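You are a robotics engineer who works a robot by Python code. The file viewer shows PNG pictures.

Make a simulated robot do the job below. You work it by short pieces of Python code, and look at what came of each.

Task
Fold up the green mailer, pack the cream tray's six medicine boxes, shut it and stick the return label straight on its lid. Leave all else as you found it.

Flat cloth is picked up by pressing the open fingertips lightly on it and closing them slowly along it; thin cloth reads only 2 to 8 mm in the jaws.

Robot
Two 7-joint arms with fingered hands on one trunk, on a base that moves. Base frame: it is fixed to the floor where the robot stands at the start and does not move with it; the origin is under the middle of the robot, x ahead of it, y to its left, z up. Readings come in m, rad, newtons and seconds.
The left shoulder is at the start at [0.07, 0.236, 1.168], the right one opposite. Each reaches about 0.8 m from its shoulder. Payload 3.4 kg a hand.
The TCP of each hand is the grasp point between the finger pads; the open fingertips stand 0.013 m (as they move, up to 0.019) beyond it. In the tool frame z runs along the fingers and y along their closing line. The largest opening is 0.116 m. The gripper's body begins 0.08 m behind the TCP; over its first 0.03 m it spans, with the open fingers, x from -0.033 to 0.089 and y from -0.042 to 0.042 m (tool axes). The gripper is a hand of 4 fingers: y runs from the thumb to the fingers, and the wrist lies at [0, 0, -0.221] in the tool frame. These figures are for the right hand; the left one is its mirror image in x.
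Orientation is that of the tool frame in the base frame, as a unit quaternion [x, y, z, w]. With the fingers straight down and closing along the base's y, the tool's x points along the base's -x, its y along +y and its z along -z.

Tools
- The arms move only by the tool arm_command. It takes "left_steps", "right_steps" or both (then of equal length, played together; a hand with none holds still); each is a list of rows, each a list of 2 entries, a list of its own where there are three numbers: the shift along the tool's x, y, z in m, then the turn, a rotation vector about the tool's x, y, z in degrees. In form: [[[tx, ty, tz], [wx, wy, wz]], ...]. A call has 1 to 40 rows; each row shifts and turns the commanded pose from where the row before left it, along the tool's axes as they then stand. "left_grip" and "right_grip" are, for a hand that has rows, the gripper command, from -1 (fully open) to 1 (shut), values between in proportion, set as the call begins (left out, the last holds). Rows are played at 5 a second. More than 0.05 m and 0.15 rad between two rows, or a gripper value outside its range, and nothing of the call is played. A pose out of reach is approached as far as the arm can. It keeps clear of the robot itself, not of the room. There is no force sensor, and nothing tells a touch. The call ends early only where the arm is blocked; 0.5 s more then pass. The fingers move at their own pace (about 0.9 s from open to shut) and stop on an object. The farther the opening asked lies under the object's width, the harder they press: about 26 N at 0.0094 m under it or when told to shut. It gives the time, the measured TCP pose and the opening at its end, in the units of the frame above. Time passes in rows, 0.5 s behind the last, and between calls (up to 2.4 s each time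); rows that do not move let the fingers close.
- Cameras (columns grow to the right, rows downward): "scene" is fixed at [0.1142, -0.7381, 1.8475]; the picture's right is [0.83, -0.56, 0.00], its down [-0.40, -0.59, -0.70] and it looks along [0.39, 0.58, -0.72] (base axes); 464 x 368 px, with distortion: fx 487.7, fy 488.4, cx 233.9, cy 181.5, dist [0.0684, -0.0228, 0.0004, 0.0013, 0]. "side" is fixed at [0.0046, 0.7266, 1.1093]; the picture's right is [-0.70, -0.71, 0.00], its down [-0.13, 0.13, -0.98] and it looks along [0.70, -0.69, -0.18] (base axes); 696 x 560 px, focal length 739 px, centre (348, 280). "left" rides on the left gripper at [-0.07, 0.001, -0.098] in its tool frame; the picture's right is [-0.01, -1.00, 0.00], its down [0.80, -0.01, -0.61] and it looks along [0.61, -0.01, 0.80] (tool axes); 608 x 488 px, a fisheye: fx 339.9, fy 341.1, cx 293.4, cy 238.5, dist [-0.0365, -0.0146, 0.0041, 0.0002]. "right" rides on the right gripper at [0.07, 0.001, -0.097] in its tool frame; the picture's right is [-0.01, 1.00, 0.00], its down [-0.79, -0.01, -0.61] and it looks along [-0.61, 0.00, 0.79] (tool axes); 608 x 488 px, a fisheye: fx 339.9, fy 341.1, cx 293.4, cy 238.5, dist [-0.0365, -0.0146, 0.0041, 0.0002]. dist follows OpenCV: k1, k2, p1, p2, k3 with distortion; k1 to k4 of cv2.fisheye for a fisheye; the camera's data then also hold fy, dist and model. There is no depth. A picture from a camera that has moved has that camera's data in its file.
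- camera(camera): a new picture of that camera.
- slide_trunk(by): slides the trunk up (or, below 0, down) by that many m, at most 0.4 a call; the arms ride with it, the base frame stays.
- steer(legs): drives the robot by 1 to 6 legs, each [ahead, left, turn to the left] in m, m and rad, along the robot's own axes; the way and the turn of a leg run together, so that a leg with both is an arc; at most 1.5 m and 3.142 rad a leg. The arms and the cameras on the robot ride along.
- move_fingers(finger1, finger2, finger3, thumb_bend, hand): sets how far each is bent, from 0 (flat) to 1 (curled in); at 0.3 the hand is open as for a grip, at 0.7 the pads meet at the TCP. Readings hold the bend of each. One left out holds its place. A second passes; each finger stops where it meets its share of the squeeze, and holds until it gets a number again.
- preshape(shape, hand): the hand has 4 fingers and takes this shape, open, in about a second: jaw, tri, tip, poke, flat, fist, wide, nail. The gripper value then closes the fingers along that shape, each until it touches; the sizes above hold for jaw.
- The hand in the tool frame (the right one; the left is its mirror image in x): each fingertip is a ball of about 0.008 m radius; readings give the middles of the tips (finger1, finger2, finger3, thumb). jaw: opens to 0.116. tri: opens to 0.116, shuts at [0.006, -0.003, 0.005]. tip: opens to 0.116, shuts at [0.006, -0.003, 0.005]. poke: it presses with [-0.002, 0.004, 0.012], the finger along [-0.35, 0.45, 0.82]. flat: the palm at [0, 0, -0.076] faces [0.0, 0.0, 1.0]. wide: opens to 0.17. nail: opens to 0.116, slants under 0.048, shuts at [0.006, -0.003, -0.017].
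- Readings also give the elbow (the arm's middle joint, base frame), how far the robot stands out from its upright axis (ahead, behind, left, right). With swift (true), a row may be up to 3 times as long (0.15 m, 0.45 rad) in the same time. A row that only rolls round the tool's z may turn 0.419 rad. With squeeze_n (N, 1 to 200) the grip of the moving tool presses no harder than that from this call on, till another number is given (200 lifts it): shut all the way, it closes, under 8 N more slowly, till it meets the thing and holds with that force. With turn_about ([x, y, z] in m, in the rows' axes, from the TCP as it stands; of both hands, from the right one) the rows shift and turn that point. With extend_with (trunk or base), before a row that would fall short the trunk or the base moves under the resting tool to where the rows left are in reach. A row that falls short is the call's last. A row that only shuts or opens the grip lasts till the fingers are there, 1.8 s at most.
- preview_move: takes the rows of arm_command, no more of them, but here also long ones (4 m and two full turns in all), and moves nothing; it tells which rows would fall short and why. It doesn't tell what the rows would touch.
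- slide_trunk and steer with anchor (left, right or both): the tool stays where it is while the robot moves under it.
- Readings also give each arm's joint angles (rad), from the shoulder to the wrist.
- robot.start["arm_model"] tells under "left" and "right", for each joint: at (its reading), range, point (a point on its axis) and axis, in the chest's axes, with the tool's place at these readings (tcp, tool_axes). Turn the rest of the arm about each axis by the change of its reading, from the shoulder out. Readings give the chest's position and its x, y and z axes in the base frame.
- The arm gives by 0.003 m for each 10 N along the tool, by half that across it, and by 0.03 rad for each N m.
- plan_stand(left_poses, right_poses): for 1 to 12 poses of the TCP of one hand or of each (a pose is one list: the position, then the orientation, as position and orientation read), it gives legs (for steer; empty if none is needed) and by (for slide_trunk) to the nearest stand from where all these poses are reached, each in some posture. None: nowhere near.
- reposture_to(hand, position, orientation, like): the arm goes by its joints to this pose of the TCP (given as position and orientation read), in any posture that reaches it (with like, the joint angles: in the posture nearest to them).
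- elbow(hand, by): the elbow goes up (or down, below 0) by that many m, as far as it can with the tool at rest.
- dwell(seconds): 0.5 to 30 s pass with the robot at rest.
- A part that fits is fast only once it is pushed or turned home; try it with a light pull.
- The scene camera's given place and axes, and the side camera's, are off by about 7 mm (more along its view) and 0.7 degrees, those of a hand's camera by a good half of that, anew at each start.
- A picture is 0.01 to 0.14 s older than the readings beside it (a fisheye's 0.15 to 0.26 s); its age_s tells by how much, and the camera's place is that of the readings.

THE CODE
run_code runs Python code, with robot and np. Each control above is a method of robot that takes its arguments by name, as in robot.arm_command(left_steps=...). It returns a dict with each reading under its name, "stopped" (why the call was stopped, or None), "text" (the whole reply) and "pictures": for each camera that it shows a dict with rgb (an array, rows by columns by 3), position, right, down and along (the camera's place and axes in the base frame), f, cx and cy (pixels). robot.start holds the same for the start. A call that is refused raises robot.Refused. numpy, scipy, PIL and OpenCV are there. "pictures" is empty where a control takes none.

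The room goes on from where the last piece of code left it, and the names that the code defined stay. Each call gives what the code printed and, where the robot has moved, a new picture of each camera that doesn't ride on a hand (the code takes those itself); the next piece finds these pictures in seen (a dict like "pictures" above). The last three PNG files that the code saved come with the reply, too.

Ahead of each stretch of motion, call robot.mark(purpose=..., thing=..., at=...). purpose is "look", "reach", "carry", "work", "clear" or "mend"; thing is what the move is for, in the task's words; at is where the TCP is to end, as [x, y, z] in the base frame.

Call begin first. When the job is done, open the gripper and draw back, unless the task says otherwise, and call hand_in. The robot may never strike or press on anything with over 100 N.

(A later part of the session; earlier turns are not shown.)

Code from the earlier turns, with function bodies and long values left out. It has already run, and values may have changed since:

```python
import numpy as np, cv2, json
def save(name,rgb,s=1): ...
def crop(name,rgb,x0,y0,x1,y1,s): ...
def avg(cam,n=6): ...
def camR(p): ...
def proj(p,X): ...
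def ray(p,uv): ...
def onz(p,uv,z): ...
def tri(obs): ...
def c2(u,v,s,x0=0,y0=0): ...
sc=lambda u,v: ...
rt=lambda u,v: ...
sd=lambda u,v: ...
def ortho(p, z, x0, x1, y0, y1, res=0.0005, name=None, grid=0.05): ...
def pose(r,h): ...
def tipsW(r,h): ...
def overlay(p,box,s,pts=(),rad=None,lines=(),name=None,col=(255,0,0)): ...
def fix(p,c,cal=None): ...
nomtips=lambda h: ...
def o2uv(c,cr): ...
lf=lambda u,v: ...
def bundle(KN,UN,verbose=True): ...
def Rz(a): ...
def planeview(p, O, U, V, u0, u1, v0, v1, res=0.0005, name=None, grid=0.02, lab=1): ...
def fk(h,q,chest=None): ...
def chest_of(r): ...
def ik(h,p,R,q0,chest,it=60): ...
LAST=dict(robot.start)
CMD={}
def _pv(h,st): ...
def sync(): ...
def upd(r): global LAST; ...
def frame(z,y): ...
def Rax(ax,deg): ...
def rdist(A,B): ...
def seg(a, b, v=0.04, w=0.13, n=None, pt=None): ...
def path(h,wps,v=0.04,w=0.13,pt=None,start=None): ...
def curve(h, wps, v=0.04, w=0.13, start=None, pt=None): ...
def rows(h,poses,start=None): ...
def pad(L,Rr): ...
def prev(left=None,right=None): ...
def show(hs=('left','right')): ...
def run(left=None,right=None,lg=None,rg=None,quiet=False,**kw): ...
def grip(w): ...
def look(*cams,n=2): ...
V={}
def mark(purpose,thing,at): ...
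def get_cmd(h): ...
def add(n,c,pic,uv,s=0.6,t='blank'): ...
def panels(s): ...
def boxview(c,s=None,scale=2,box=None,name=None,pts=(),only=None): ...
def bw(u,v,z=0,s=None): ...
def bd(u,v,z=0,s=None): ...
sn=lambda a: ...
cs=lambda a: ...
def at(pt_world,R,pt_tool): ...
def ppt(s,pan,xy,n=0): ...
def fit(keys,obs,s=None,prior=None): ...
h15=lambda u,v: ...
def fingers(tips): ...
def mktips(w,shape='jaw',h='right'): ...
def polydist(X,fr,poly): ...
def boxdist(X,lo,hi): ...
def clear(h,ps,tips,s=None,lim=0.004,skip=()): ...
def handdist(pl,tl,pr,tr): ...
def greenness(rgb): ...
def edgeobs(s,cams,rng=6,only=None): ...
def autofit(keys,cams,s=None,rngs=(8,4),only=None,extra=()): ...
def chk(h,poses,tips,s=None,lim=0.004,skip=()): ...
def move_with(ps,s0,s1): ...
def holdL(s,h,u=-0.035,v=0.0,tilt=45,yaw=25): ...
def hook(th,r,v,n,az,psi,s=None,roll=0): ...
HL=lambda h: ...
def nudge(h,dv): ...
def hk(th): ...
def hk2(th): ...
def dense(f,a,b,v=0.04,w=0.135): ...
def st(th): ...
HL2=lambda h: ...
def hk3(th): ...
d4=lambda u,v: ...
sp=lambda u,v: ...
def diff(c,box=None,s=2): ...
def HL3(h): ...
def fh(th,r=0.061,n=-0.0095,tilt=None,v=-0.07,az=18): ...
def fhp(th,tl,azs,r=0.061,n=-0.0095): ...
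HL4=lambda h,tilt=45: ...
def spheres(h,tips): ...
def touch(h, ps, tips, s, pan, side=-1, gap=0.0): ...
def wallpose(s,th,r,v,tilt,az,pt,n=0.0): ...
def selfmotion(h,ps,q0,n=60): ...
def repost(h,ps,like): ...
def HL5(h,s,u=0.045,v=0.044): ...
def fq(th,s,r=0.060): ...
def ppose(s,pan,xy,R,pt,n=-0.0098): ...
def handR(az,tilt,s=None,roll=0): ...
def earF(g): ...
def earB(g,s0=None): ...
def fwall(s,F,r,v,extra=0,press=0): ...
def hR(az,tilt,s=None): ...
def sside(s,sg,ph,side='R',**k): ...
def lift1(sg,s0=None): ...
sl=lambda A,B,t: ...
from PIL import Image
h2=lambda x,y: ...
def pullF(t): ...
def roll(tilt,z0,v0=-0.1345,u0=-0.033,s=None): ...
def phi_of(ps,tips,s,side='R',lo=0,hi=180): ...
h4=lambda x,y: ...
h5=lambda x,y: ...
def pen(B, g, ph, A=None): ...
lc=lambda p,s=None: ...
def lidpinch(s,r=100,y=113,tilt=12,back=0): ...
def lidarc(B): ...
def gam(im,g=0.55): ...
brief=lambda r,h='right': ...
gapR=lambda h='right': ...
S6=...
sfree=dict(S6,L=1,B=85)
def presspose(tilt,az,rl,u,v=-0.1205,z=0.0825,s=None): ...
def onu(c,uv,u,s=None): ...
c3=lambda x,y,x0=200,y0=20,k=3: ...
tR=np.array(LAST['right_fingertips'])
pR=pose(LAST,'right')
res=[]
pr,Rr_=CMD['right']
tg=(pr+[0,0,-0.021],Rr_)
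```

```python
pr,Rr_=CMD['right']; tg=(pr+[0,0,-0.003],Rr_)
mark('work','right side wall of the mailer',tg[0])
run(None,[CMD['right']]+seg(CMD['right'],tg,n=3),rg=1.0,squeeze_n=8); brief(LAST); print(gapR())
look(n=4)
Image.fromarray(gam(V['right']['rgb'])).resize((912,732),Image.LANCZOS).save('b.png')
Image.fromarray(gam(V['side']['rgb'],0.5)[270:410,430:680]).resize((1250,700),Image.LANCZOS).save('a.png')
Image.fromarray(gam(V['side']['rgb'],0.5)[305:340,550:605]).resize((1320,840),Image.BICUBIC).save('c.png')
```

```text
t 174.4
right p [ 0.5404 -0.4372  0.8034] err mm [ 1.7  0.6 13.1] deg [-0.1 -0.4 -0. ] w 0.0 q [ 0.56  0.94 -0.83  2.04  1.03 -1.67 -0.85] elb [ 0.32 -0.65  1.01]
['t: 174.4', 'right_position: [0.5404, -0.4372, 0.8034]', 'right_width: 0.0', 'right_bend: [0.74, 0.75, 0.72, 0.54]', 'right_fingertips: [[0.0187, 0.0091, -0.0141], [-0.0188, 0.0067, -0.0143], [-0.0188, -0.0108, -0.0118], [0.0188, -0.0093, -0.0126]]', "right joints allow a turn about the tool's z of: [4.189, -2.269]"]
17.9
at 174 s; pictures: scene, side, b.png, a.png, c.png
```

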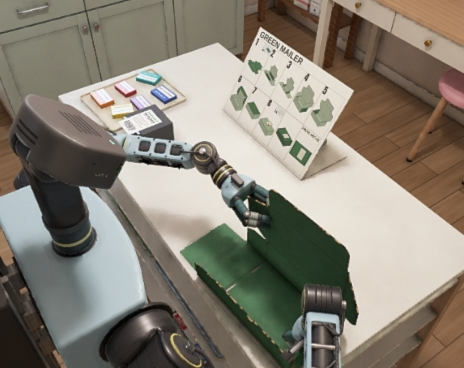

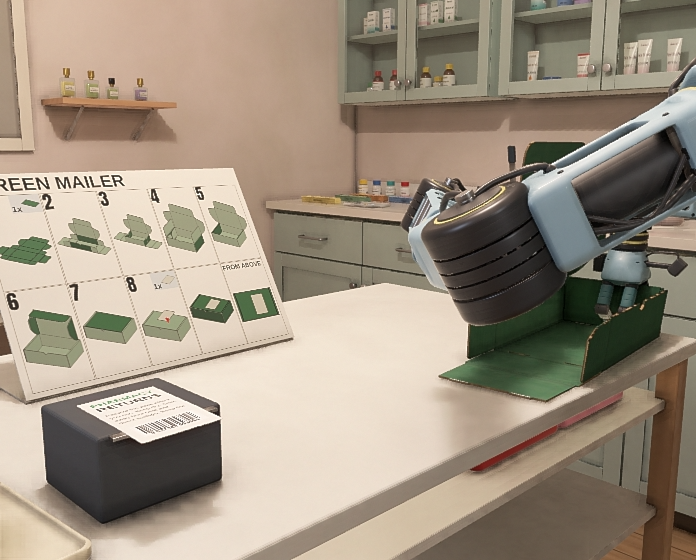

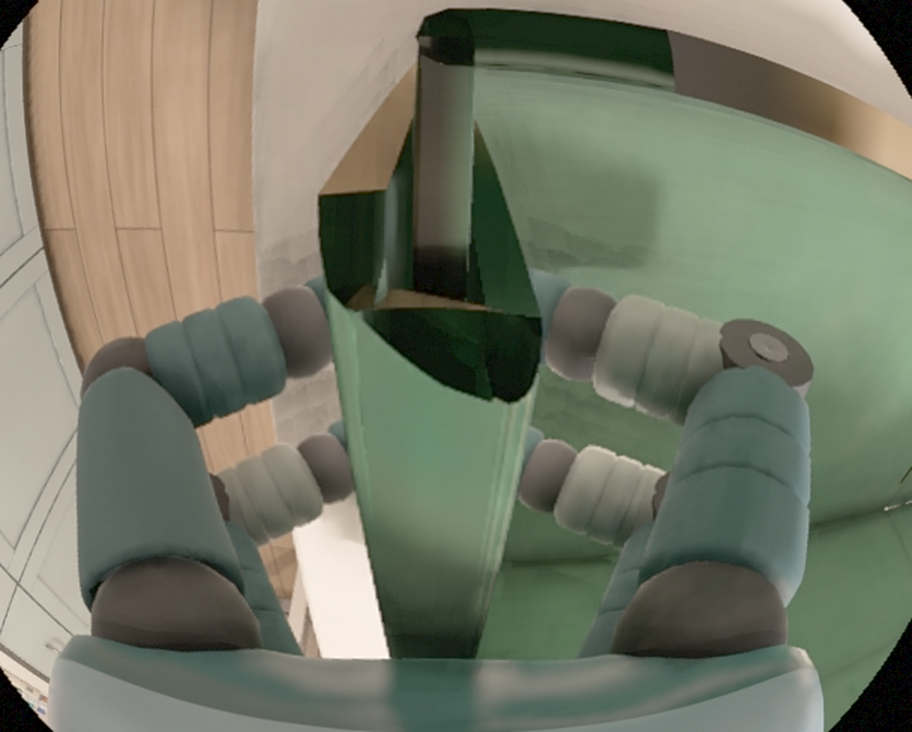

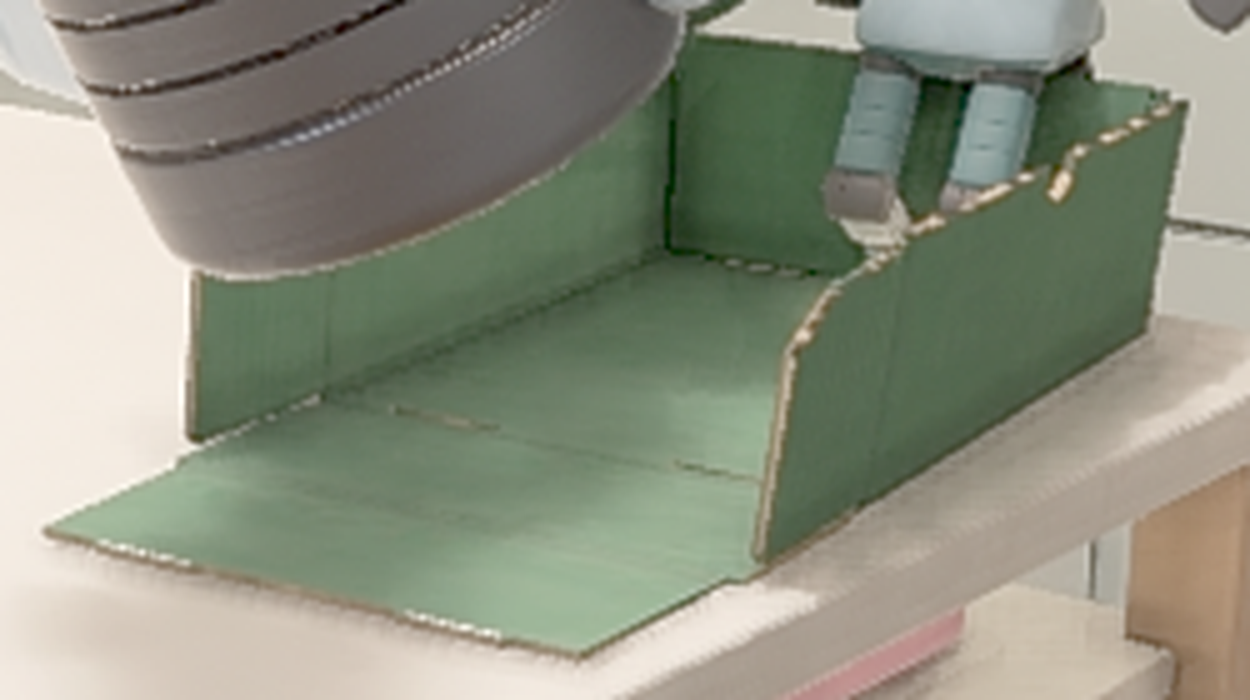

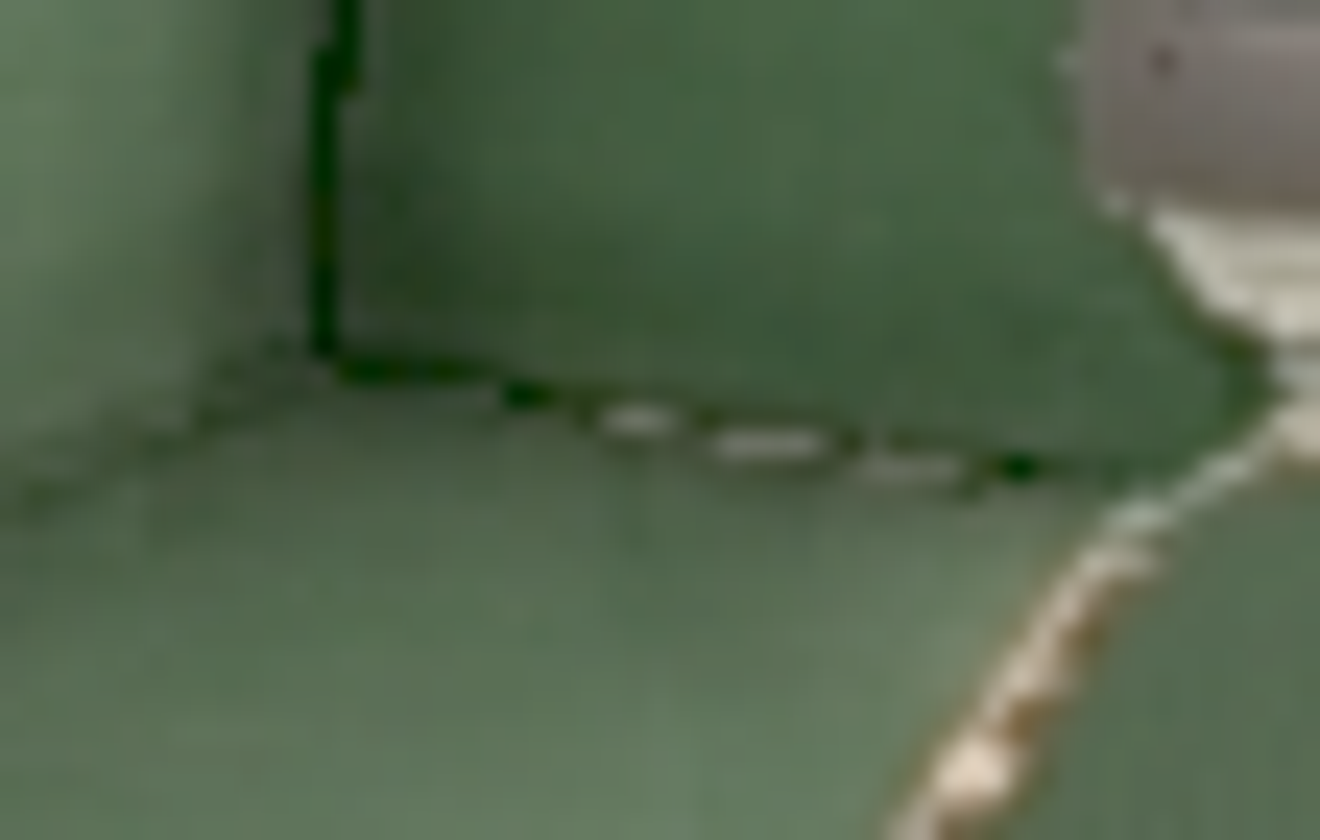

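```python
run(None,[CMD['right']],rg=grip(0.016),squeeze_n=200); brief(LAST); print(gapR())
look(n=4)
Image.fromarray(gam(V['right']['rgb'])).resize((912,732),Image.LANCZOS).save('b.png')
Image.fromarray(gam(V['side']['rgb'],0.5)[270:410,430:680]).resize((1250,700),Image.LANCZOS).save('a.png')
Image.fromarray(gam(V['side']['rgb'],0.5)[305:340,550:605]).resize((1320,840),Image.BICUBIC).save('c.png')
```

```text
t 175.8
right p [ 0.5396 -0.436   0.8006] err mm [ 0.9  1.8 10.3] deg [ 0.5 -0.3 -0. ] w 0.0163 q [ 0.56  0.94 -0.83  2.04  1.03 -1.65 -0.85] elb [ 0.32 -0.65  1.01]
['t: 175.8', 'right_position: [0.5396, -0.436, 0.8006]', 'right_width: 0.0163', 'right_bend: [0.7, 0.7, 0.7, 0.48]', 'right_fingertips: [[0.0192, 0.0169, -0.017], [-0.0191, 0.0163, -0.0169], [-0.0196, -0.0164, -0.0174], [0.0193, -0.0173, -0.0171]]', "right joints allow a turn about the tool's z of: [4.189, -2.269]"]
33.4
at 176 s; pictures: scene, side, b.png, a.png, c.png
```

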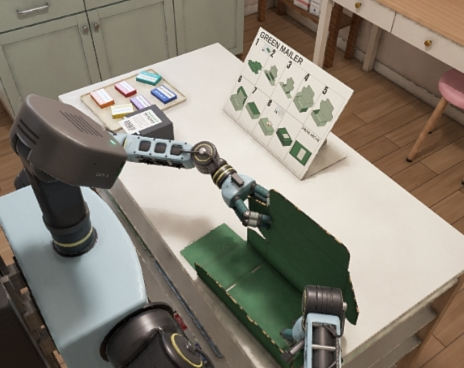

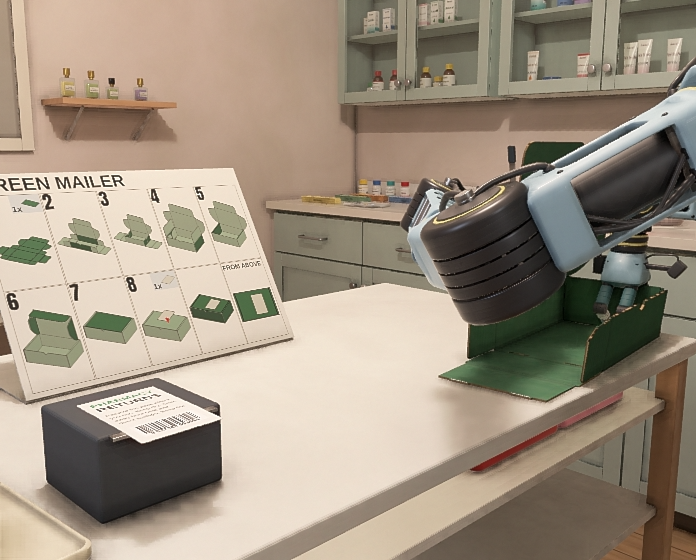

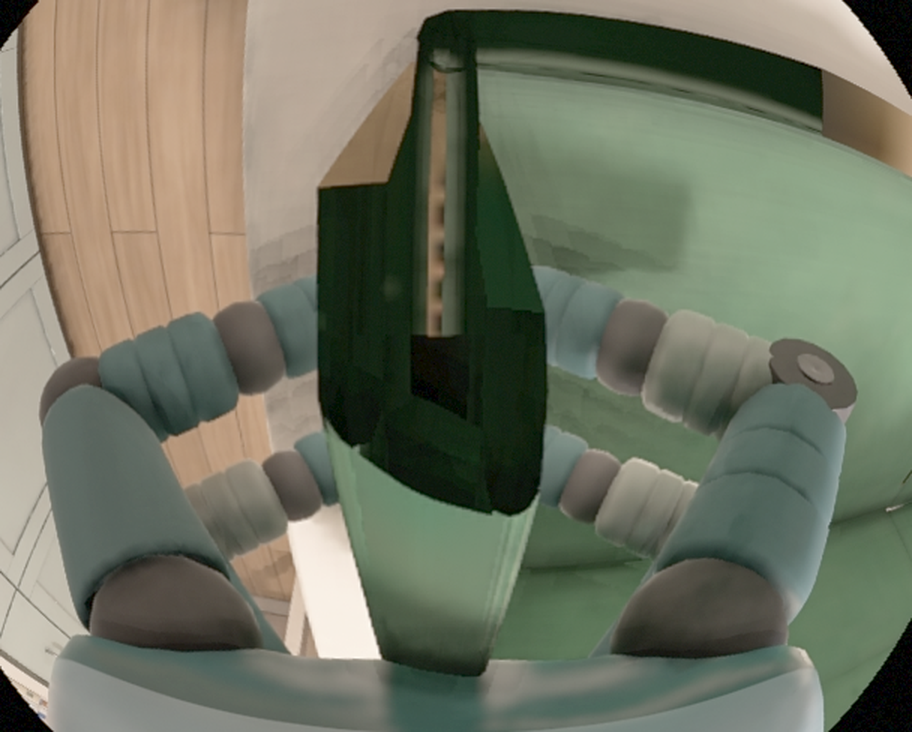

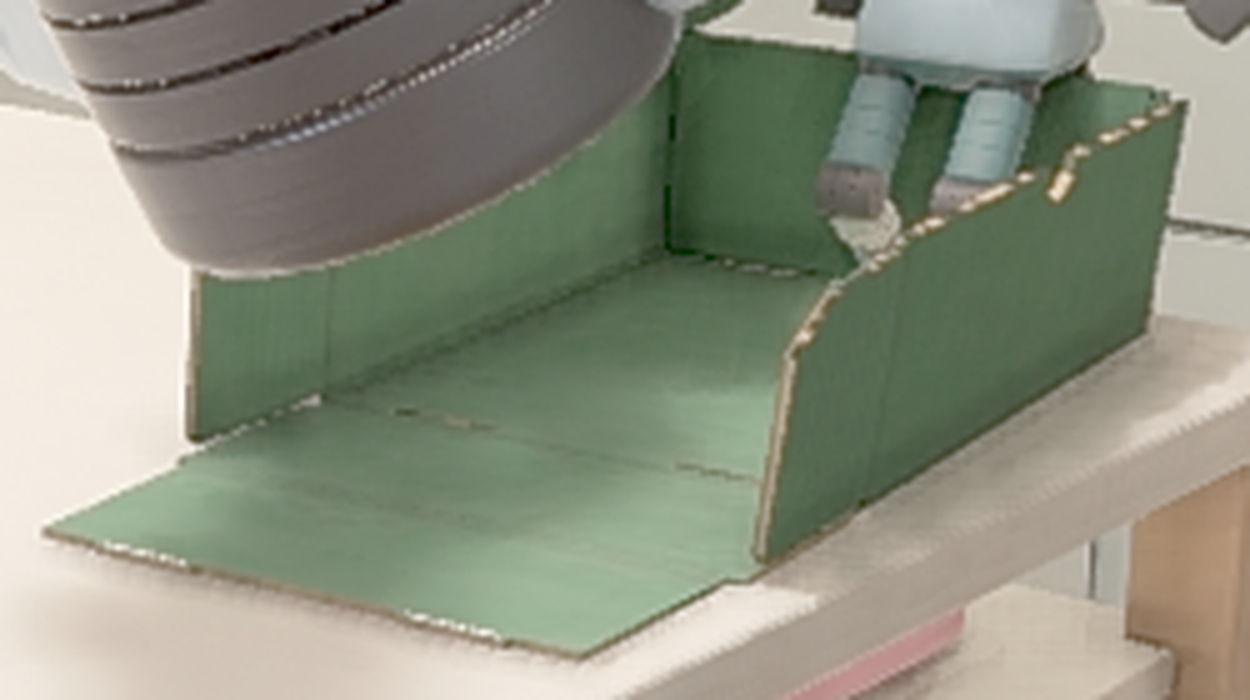

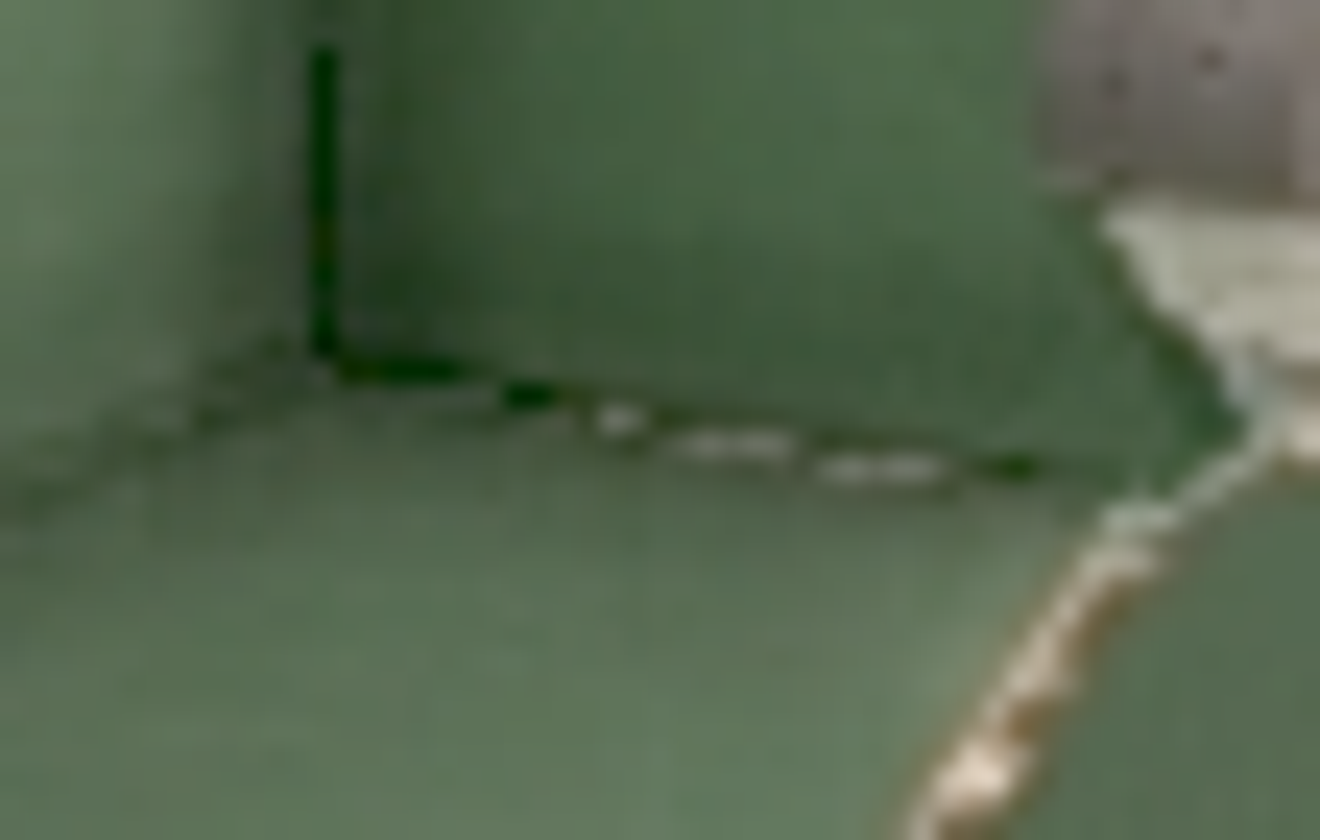

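```python
pr,Rr_=CMD['right']; tg=(pr+[0,0,0.05]+bd(0,0.002,0),Rr_)
mark('clear','right side wall of the mailer',tg[0])
run(None,seg(CMD['right'],tg,n=3),rg=grip(0.04)); brief(LAST); print(gapR())
look(n=4)
Image.fromarray(gam(V['right']['rgb'])).resize((1216,976),Image.LANCZOS).save('b.png')
Image.fromarray(gam(V['side']['rgb'],0.5)[270:410,430:680]).resize((1250,700),Image.LANCZOS).save('a.png')
Image.fromarray(gam(V['side']['rgb'],0.5)[305:340,550:605]).resize((1320,840),Image.BICUBIC).save('c.png')
```

```text
t 177.5
right p [ 0.5398 -0.4357  0.8414] err mm [1.3 0.2 1.1] deg [-0.  -0.  -0.2] w 0.0385 q [ 0.62  0.95 -0.78  2.1   1.11 -1.76 -0.81] elb [ 0.33 -0.65  1.02]
['t: 177.5', 'right_position: [0.5398, -0.4357, 0.8414]', 'right_width: 0.0385', 'right_bend: [0.6, 0.61, 0.6, 0.48]', 'right_fingertips: [[0.019, 0.0262, -0.0158], [-0.0186, 0.0265, -0.0158], [-0.019, -0.0255, -0.0164], [0.0187, -0.0261, -0.0158]]', "right joints allow a turn about the tool's z of: [4.014, -2.269]"]
52.1
at 178 s; pictures: scene, side, b.png, a.png, c.png
```

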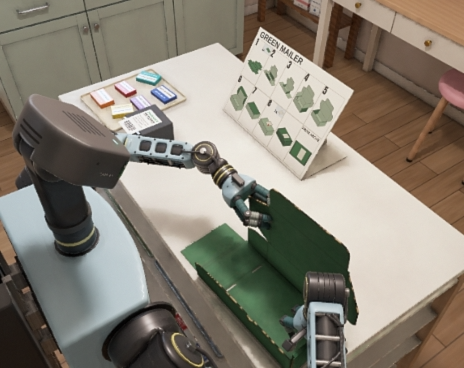

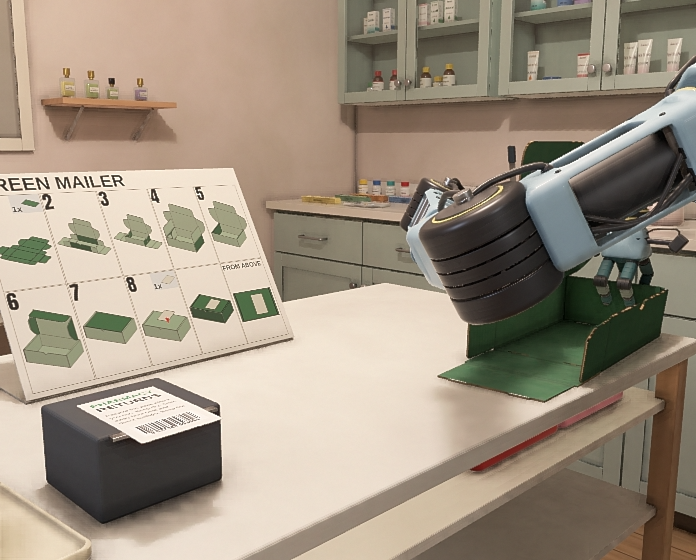

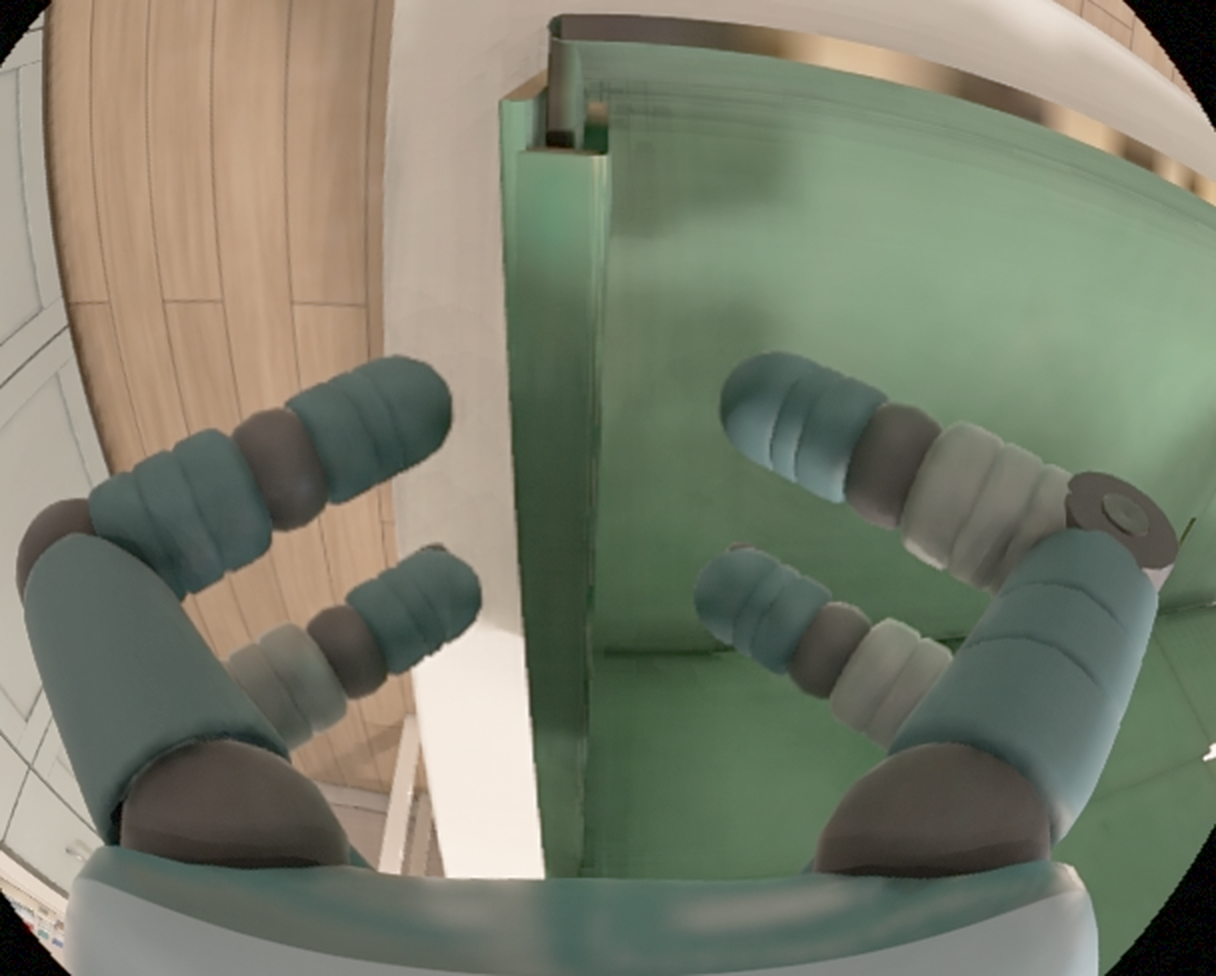

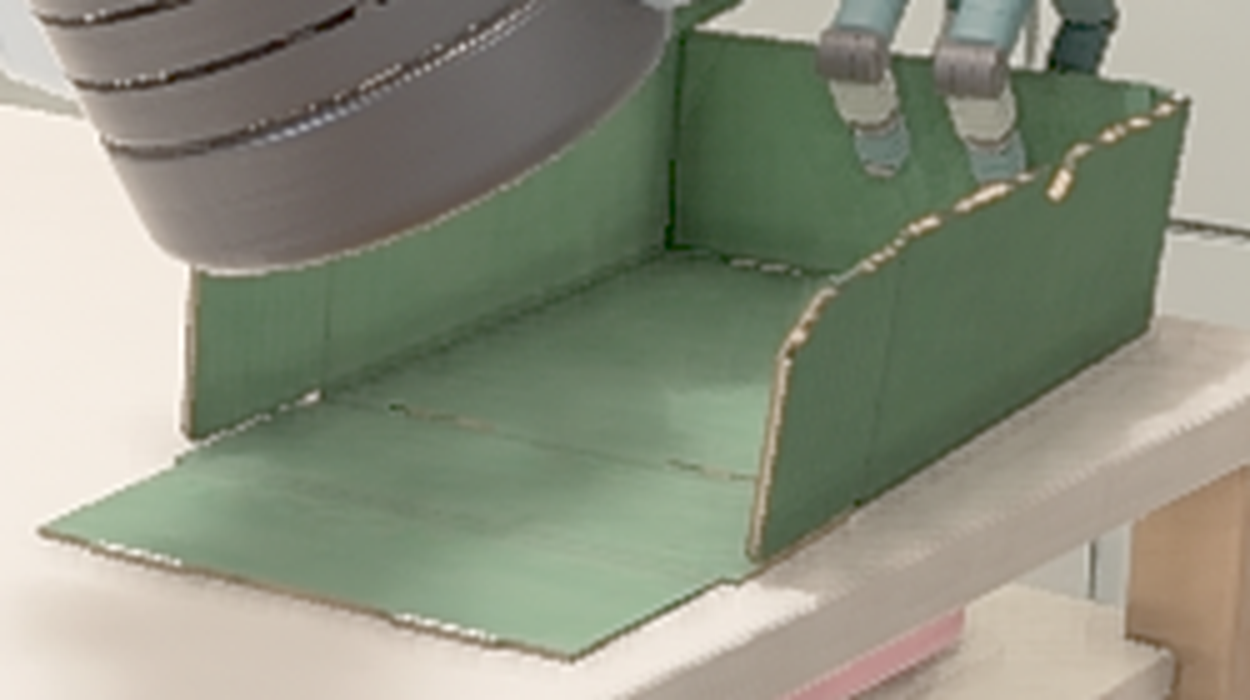

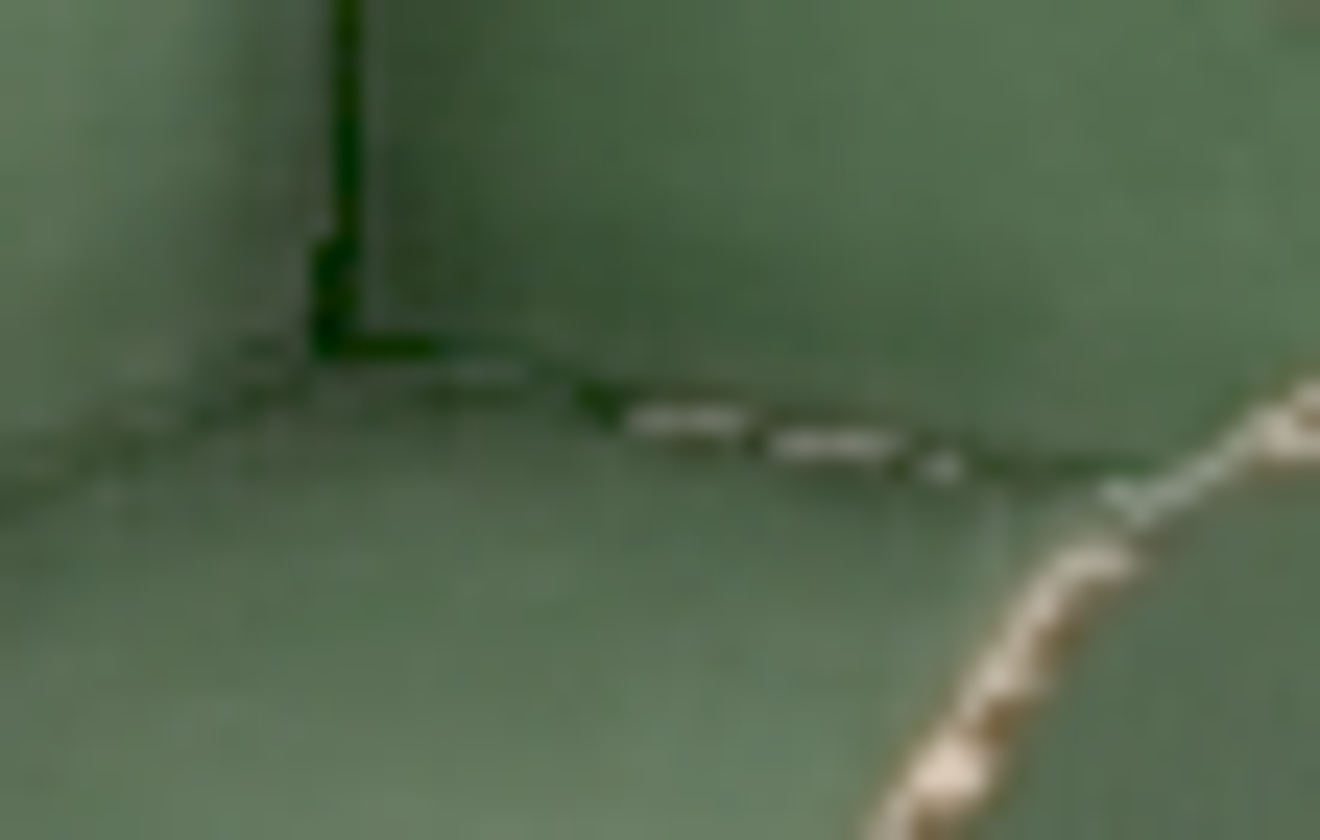

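```python
S7=autofit(['x','y','yaw','B','L','F'],['scene','side'],dict(S6,F=85),rngs=(8,4),only=['L','T','DL','DR','EBL','IL','SL','B','EFL','F'])
S7.update(SR=89,AR=80,IR=101); S2=S7; BX=dict(S7); SF=dict(S7,B=84.5,L=1.5)
HR=(bw(-0.008,-0.030,0.0025+0.013),frame([0,0,-1],bd(0,1,0)))
pr,Rr_=CMD['right']
RA=curve('right',[(pr+[0,0,0.062],HR[1]),(bw(-0.012,-0.055,0.11),HR[1]),(HR[0]+[0,0,0.05],HR[1]),HR],v=0.035)
tOR=mktips(0.116); print(len(RA)); chk('right',RA,tOR,S7,lim=0.006)
t47=mktips(0.047,'jaw','left')
RE=frame(bd(0,-sn(46),-cs(46),S7),bd(-1,0,0,S7)); print(RE[:,0])
def earL(g,which,s0=None):
    s=dict(s0 or SF); s['E'+which+'L']=g; sg=1 if which=='B' else -1
    n=np.interp(g,[0,45,90,130],[54,59,55,59]); pt=np.array([0.019,-sg*0.0315,0.005])
    return touch('left',ppose(s,'E'+which+'L',(n,-sg*50),RE,pt),t47,s,'E'+which+'L'),s
for wch in 'BF':
  for g in (0,20,45,70,90,110,130):
    ps,s=earL(g,wch,SF if wch=='B' else dict(SF,EBL=68)); q,e=ik('left',ps[0],ps[1],LAST['left_joint angles'],chest_of(LAST))
    print(wch,g,lc(ps[0]),np.round(q,2),clear('left',ps,t47,s,0.012),handdist(ps,t47,HR,tOR))
```

```text
['scene', 'side'] 168 {'x': 0.5487, 'y': -0.3133, 'yaw': 5.7, 'B': 86.6, 'L': 10.8, 'F': 85.3}
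7
right 4 {'T': ('wrist', 5.6)}
right 6 {'base': ('f1_tip', -0.0), 'table': ('f1_tip', 2.5)}
[ 0.0696 -0.6912  0.7193]
B 0 [ 63.8 192.8  39.9] [ 0.94  0.99 -1.29  1.82 -1.32  0.83  0.61] {'EBL': ('f3_tip', -0.0), 'SL': ('f1_nail', 11.1), 'AL': ('f1_nail', 11.7)} (128, 'f2_nail', 'f2_dist')
B 20 [ 44.1 194.8  41.8] [ 0.92  1.04 -1.29  1.91 -1.35  0.8   0.65] {'EBL': ('f3_tip', 0.0)} (129, 'f2_nail', 'f2_dist')
B 45 [ 19.6 187.1  44.2] [ 0.91  1.08 -1.32  2.01 -1.42  0.75  0.74] {'EBL': ('f3_tip', 0.0)} (122, 'f2_nail', 'f1_dist')
B 70 [  4.6 166.9  45.6] [ 0.94  1.05 -1.37  2.06 -1.51  0.72  0.86] {'EBL': ('f3_tip', -0.0)} (103, 'f2_nail', 'f1_dist')
B 90 [ -0.2 149.4  46.1] [ 0.97  1.   -1.41  2.07 -1.57  0.71  0.94] {'EBL': ('f3_nail', -0.0)} (86, 'f2_nail', 'f1_mid')
B 110 [ -2.7 130.3  46.3] [ 1.    0.95 -1.45  2.06 -1.63  0.69  1.02] {'EBL': ('f3_nail', -0.0)} (67, 'f2_nail', 'f1_mid')
B 130 [  2.1 109.9  45.9] [ 1.04  0.87 -1.48  2.02 -1.66  0.69  1.07] {'EBL': ('f3_nail', -0.0)} (47, 'f2_nail', 'f1_mid')
F 0 [-63.1 192.8  40.1] [ 0.8   1.25 -1.36  2.3  -1.64  0.63  0.91] {'EFL': ('f2_tip', 0.0), 'SL': ('th_nail', 11.3), 'AL': ('th_nail', 11.9)} (127, 'f3_nail', 'f1_dist')
F 20 [-43.4 194.8  41.7] [ 0.82  1.22 -1.34  2.24 -1.56  0.66  0.85] {'EFL': ('f2_tip', 0.0)} (130, 'f3_nail', 'f2_dist')
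F 45 [-18.8 187.1  43.8] [ 0.87  1.15 -1.34  2.15 -1.52  0.7   0.83] {'EFL': ('f2_tip', 0.0), 'EBL': ('f3_nail', 9.1)} (122, 'f3_nail', 'f2_dist')
F 70 [ -3.9 166.9  45. ] [ 0.93  1.06 -1.38  2.09 -1.54  0.71  0.88] {'EFL': ('f2_tip', 0.0), 'EBL': ('f3_tip', -5.1)} (103, 'f2_nail', 'f1_dist')
F 90 [  0.9 149.4  45.4] [ 0.97  1.   -1.41  2.06 -1.57  0.71  0.93] {'EFL': ('f2_nail', -0.0), 'EBL': ('f3_dist', -9.5)} (85, 'f2_nail', 'f1_mid')
F 110 [  3.5 130.3  45.6] [ 1.01  0.94 -1.44  2.04 -1.61  0.7   1.  ] {'EFL': ('f2_nail', -0.0), 'EBL': ('f3_mid', -8.7)} (67, 'f2_nail', 'f1_mid')
F 130 [ -1.3 109.9  45.2] [ 1.04  0.87 -1.49  2.03 -1.67  0.68  1.09] {'EFL': ('f2_nail', 0.0), 'EBL': ('th_mid', -8.6)} (47, 'f2_nail', 'f1_mid')
at 178 s; pictures: none, as the robot has not moved
```

```python
pl,Rl=CMD['left']; print(lc(pl))
E0=earL(0,'B')[0]; E0=(E0[0]+bd(0.007,0,0),E0[1])
LA=[CMD['left']]+curve('left',[(bw(0.086,0.145,0.172),sl(Rl,RE,0.2)),(bw(0.088,0.205,0.11),sl(Rl,RE,0.7)),E0],v=0.035,w=0.12)
print(len(LA)); chk('left',LA[2:],t47,SF,lim=0.004)
HRp=(HR[0]-[0,0,0.0065],HR[1])
RA=curve('right',[(pr+bd(-0.002,0,0.064),HR[1]),(bw(-0.016,-0.055,0.11),HR[1]),(HR[0]+bd(-0.003,0,0.05),HR[1]),(HR[0]+[0,0,0.006],HR[1])],v=0.035)+[HRp]
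RA=[CMD['right']]+RA
chk('right',RA[:-1],tOR,SF,lim=0.006)
if prev(LA,RA):
    mark('reach','back-left ear of the mailer',E0[0]); run(LA,RA,lg=grip(0.047),rg=-1.0)
look(n=4)
S8=autofit(['x','y','yaw','B','L','F'],['scene','side'],SF,rngs=(8,4),only=['L','T','DL','DR','EBL','IL','SL','B','EFL','F'])
boxview('scene',S8,scale=5,box=(170,130,430,368),name='a.png'); boxview('left',S8,scale=1.5,name='c.png')
Image.fromarray(gam(V['right']['rgb'])).resize((1216,976),Image.LANCZOS).save('b.png')
```

```text
[ 67.3 116.2 179.3]
7
every row is in reach
t 181.7
left p [ 0.5999 -0.1155  0.8386] err mm [ 0.  -1.1  0.7] deg [-0.   0.1 -0.1] w 0.0466 q [ 0.9   0.96 -1.23  1.8  -1.35  0.86  0.62] elb [0.36 0.24 1.05]
right p [ 0.544  -0.3415  0.814 ] err mm [0.2 2.4 7. ] deg [ 0.1 -0.3 -0.1] w 0.1148 q [ 0.94  0.75 -1.23  1.98  1.11 -1.64 -0.53] elb [ 0.39 -0.61  1.03]
['scene', 'side'] 131 {'x': 0.546, 'y': -0.3144, 'yaw': 6.1, 'B': 91.3, 'L': -8.3, 'F': 87.1}
at 182 s; pictures: scene, side, a.png, c.png, b.png
```

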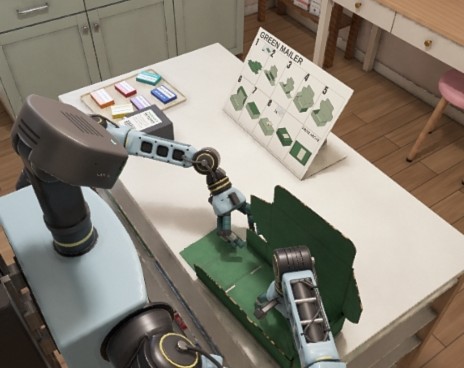

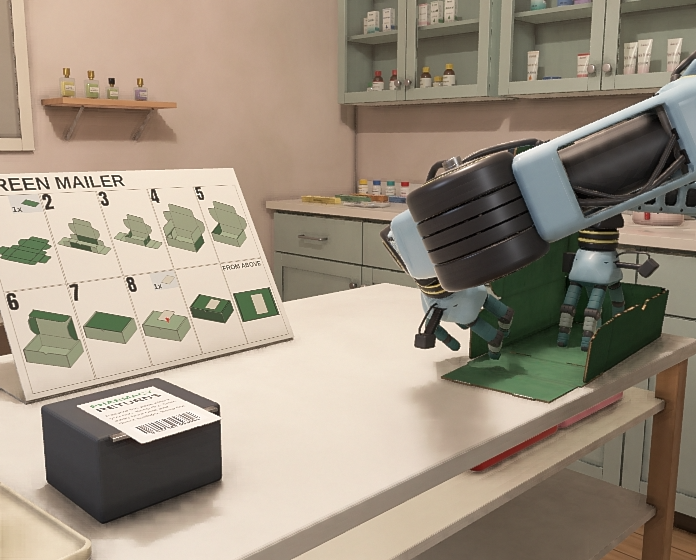

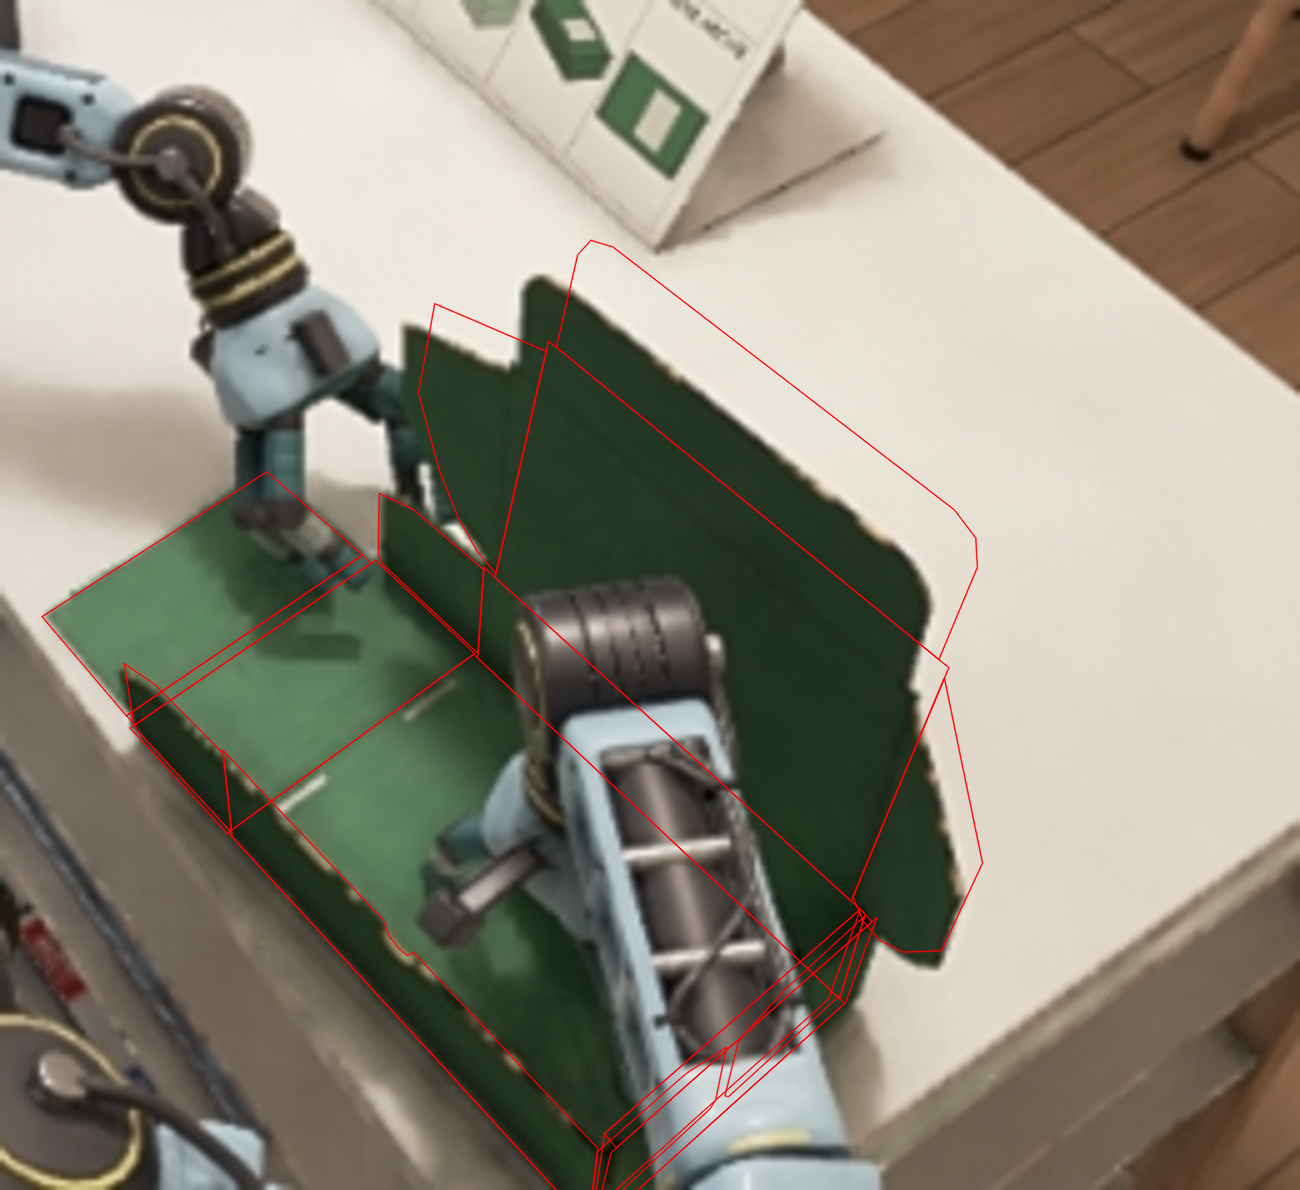

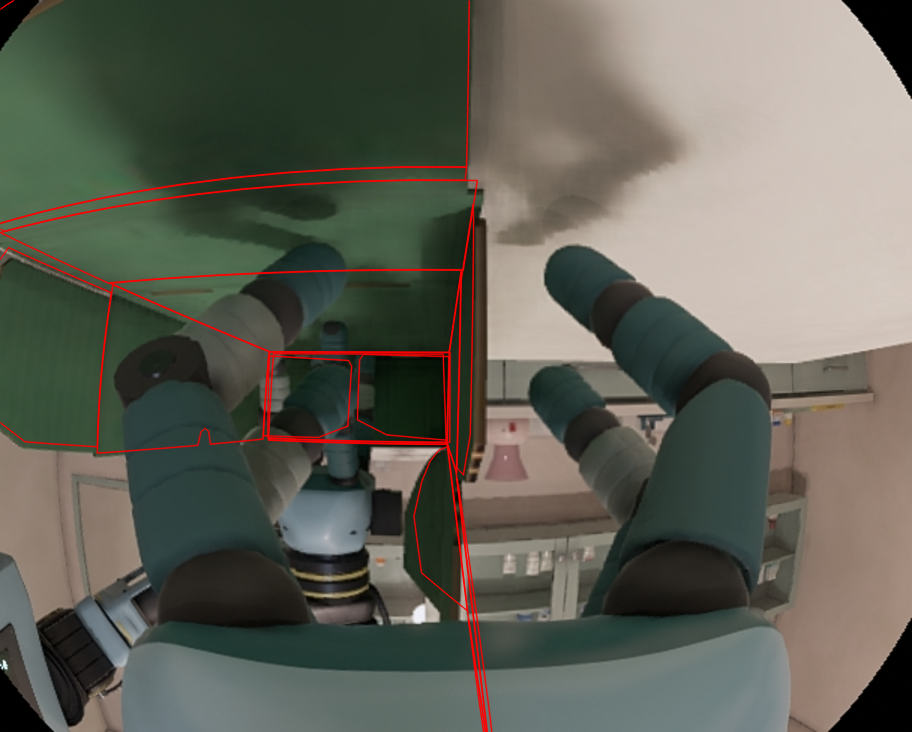

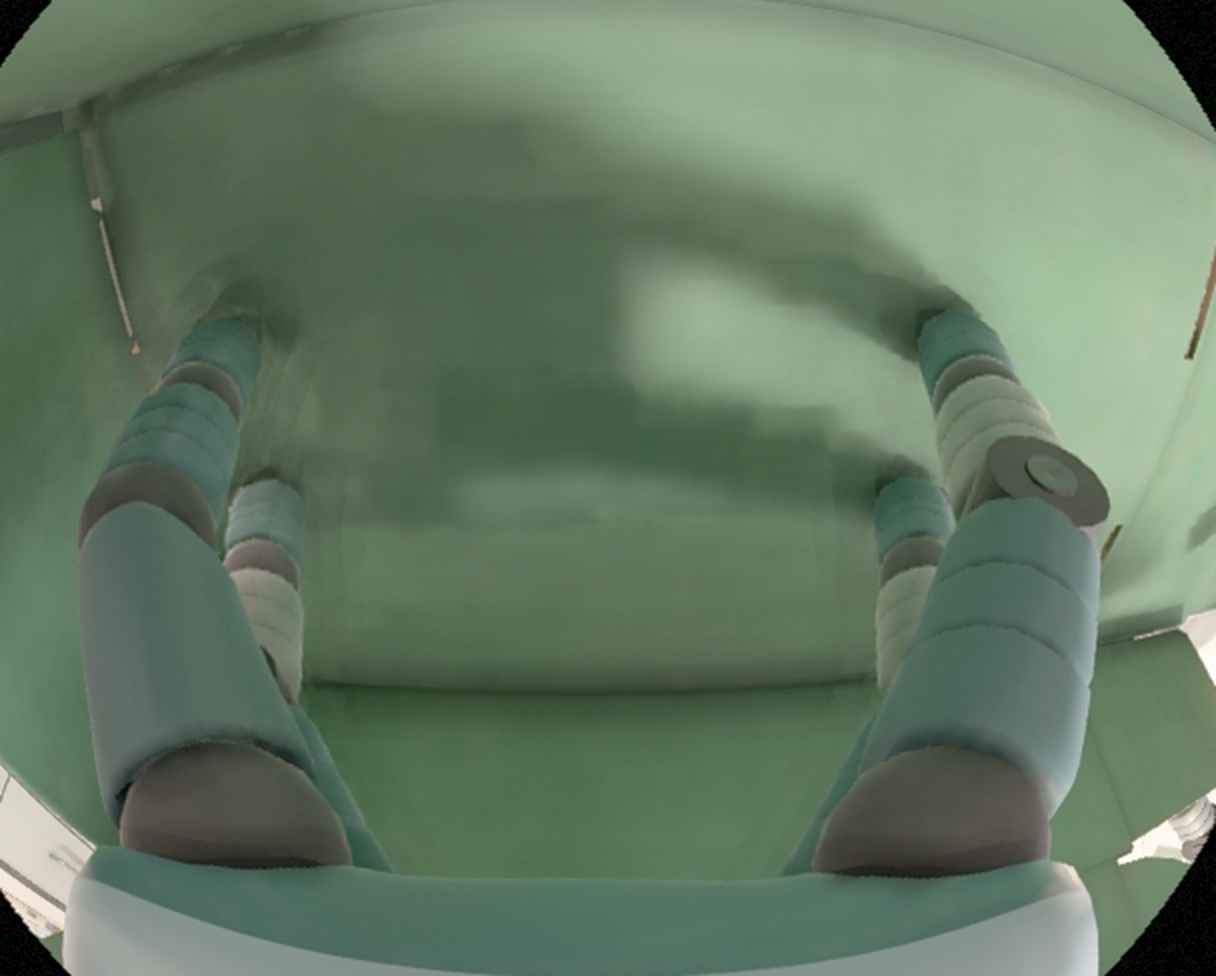

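```python
S8=autofit(['x','y','yaw','B','L','F'],['scene','side'],dict(S7,L=9),rngs=(8,4),only=['L','T','DL','DR','EBL','IL','SL','B','EFL','F'])
boxview('scene',S8,scale=4,box=(170,130,430,368),name='a.png')
look('right',n=8)
Image.fromarray(gam(V['right']['rgb'],0.5)[50:200,15:115]).resize((800,1200),Image.BICUBIC).save('b.png')
print(clear('right',pose(LAST,'right'),tOR,S8,0.03))
for u in (-0.06,-0.027):
    print([np.round((proj(V['right'],bw(u,v,z,S8))[0]-[15,50]+0.5)*8) for v,z in ((-0.1172,0.0025),(-0.1172,0),(-0.1218,0),(-0.1172,0.005))])
```

```text
['scene', 'side'] 175 {'x': 0.5468, 'y': -0.316, 'yaw': 6.4, 'B': 88.6, 'L': 3.7, 'F': 85.9}
{'base': ('th_tip', 0.3), 'F': ('cam', 18.0), 'EFR': ('th_nail', 20.4), 'EBR': ('f3_nail', 19.7), 'L': ('wrist', 24.5), 'T': ('wrist', 24.5), 'SR': ('f3_nail', 22.8), 'IR': ('f3_nail', 17.2), 'table': ('th_tip', 2.8)}
[array([317., 405.]), array([345., 390.]), array([283., 410.]), array([288., 421.])]
[array([470., 998.]), array([493., 976.]), array([432., 985.]), array([ 447., 1022.])]
at 182 s; pictures: a.png, b.png
```

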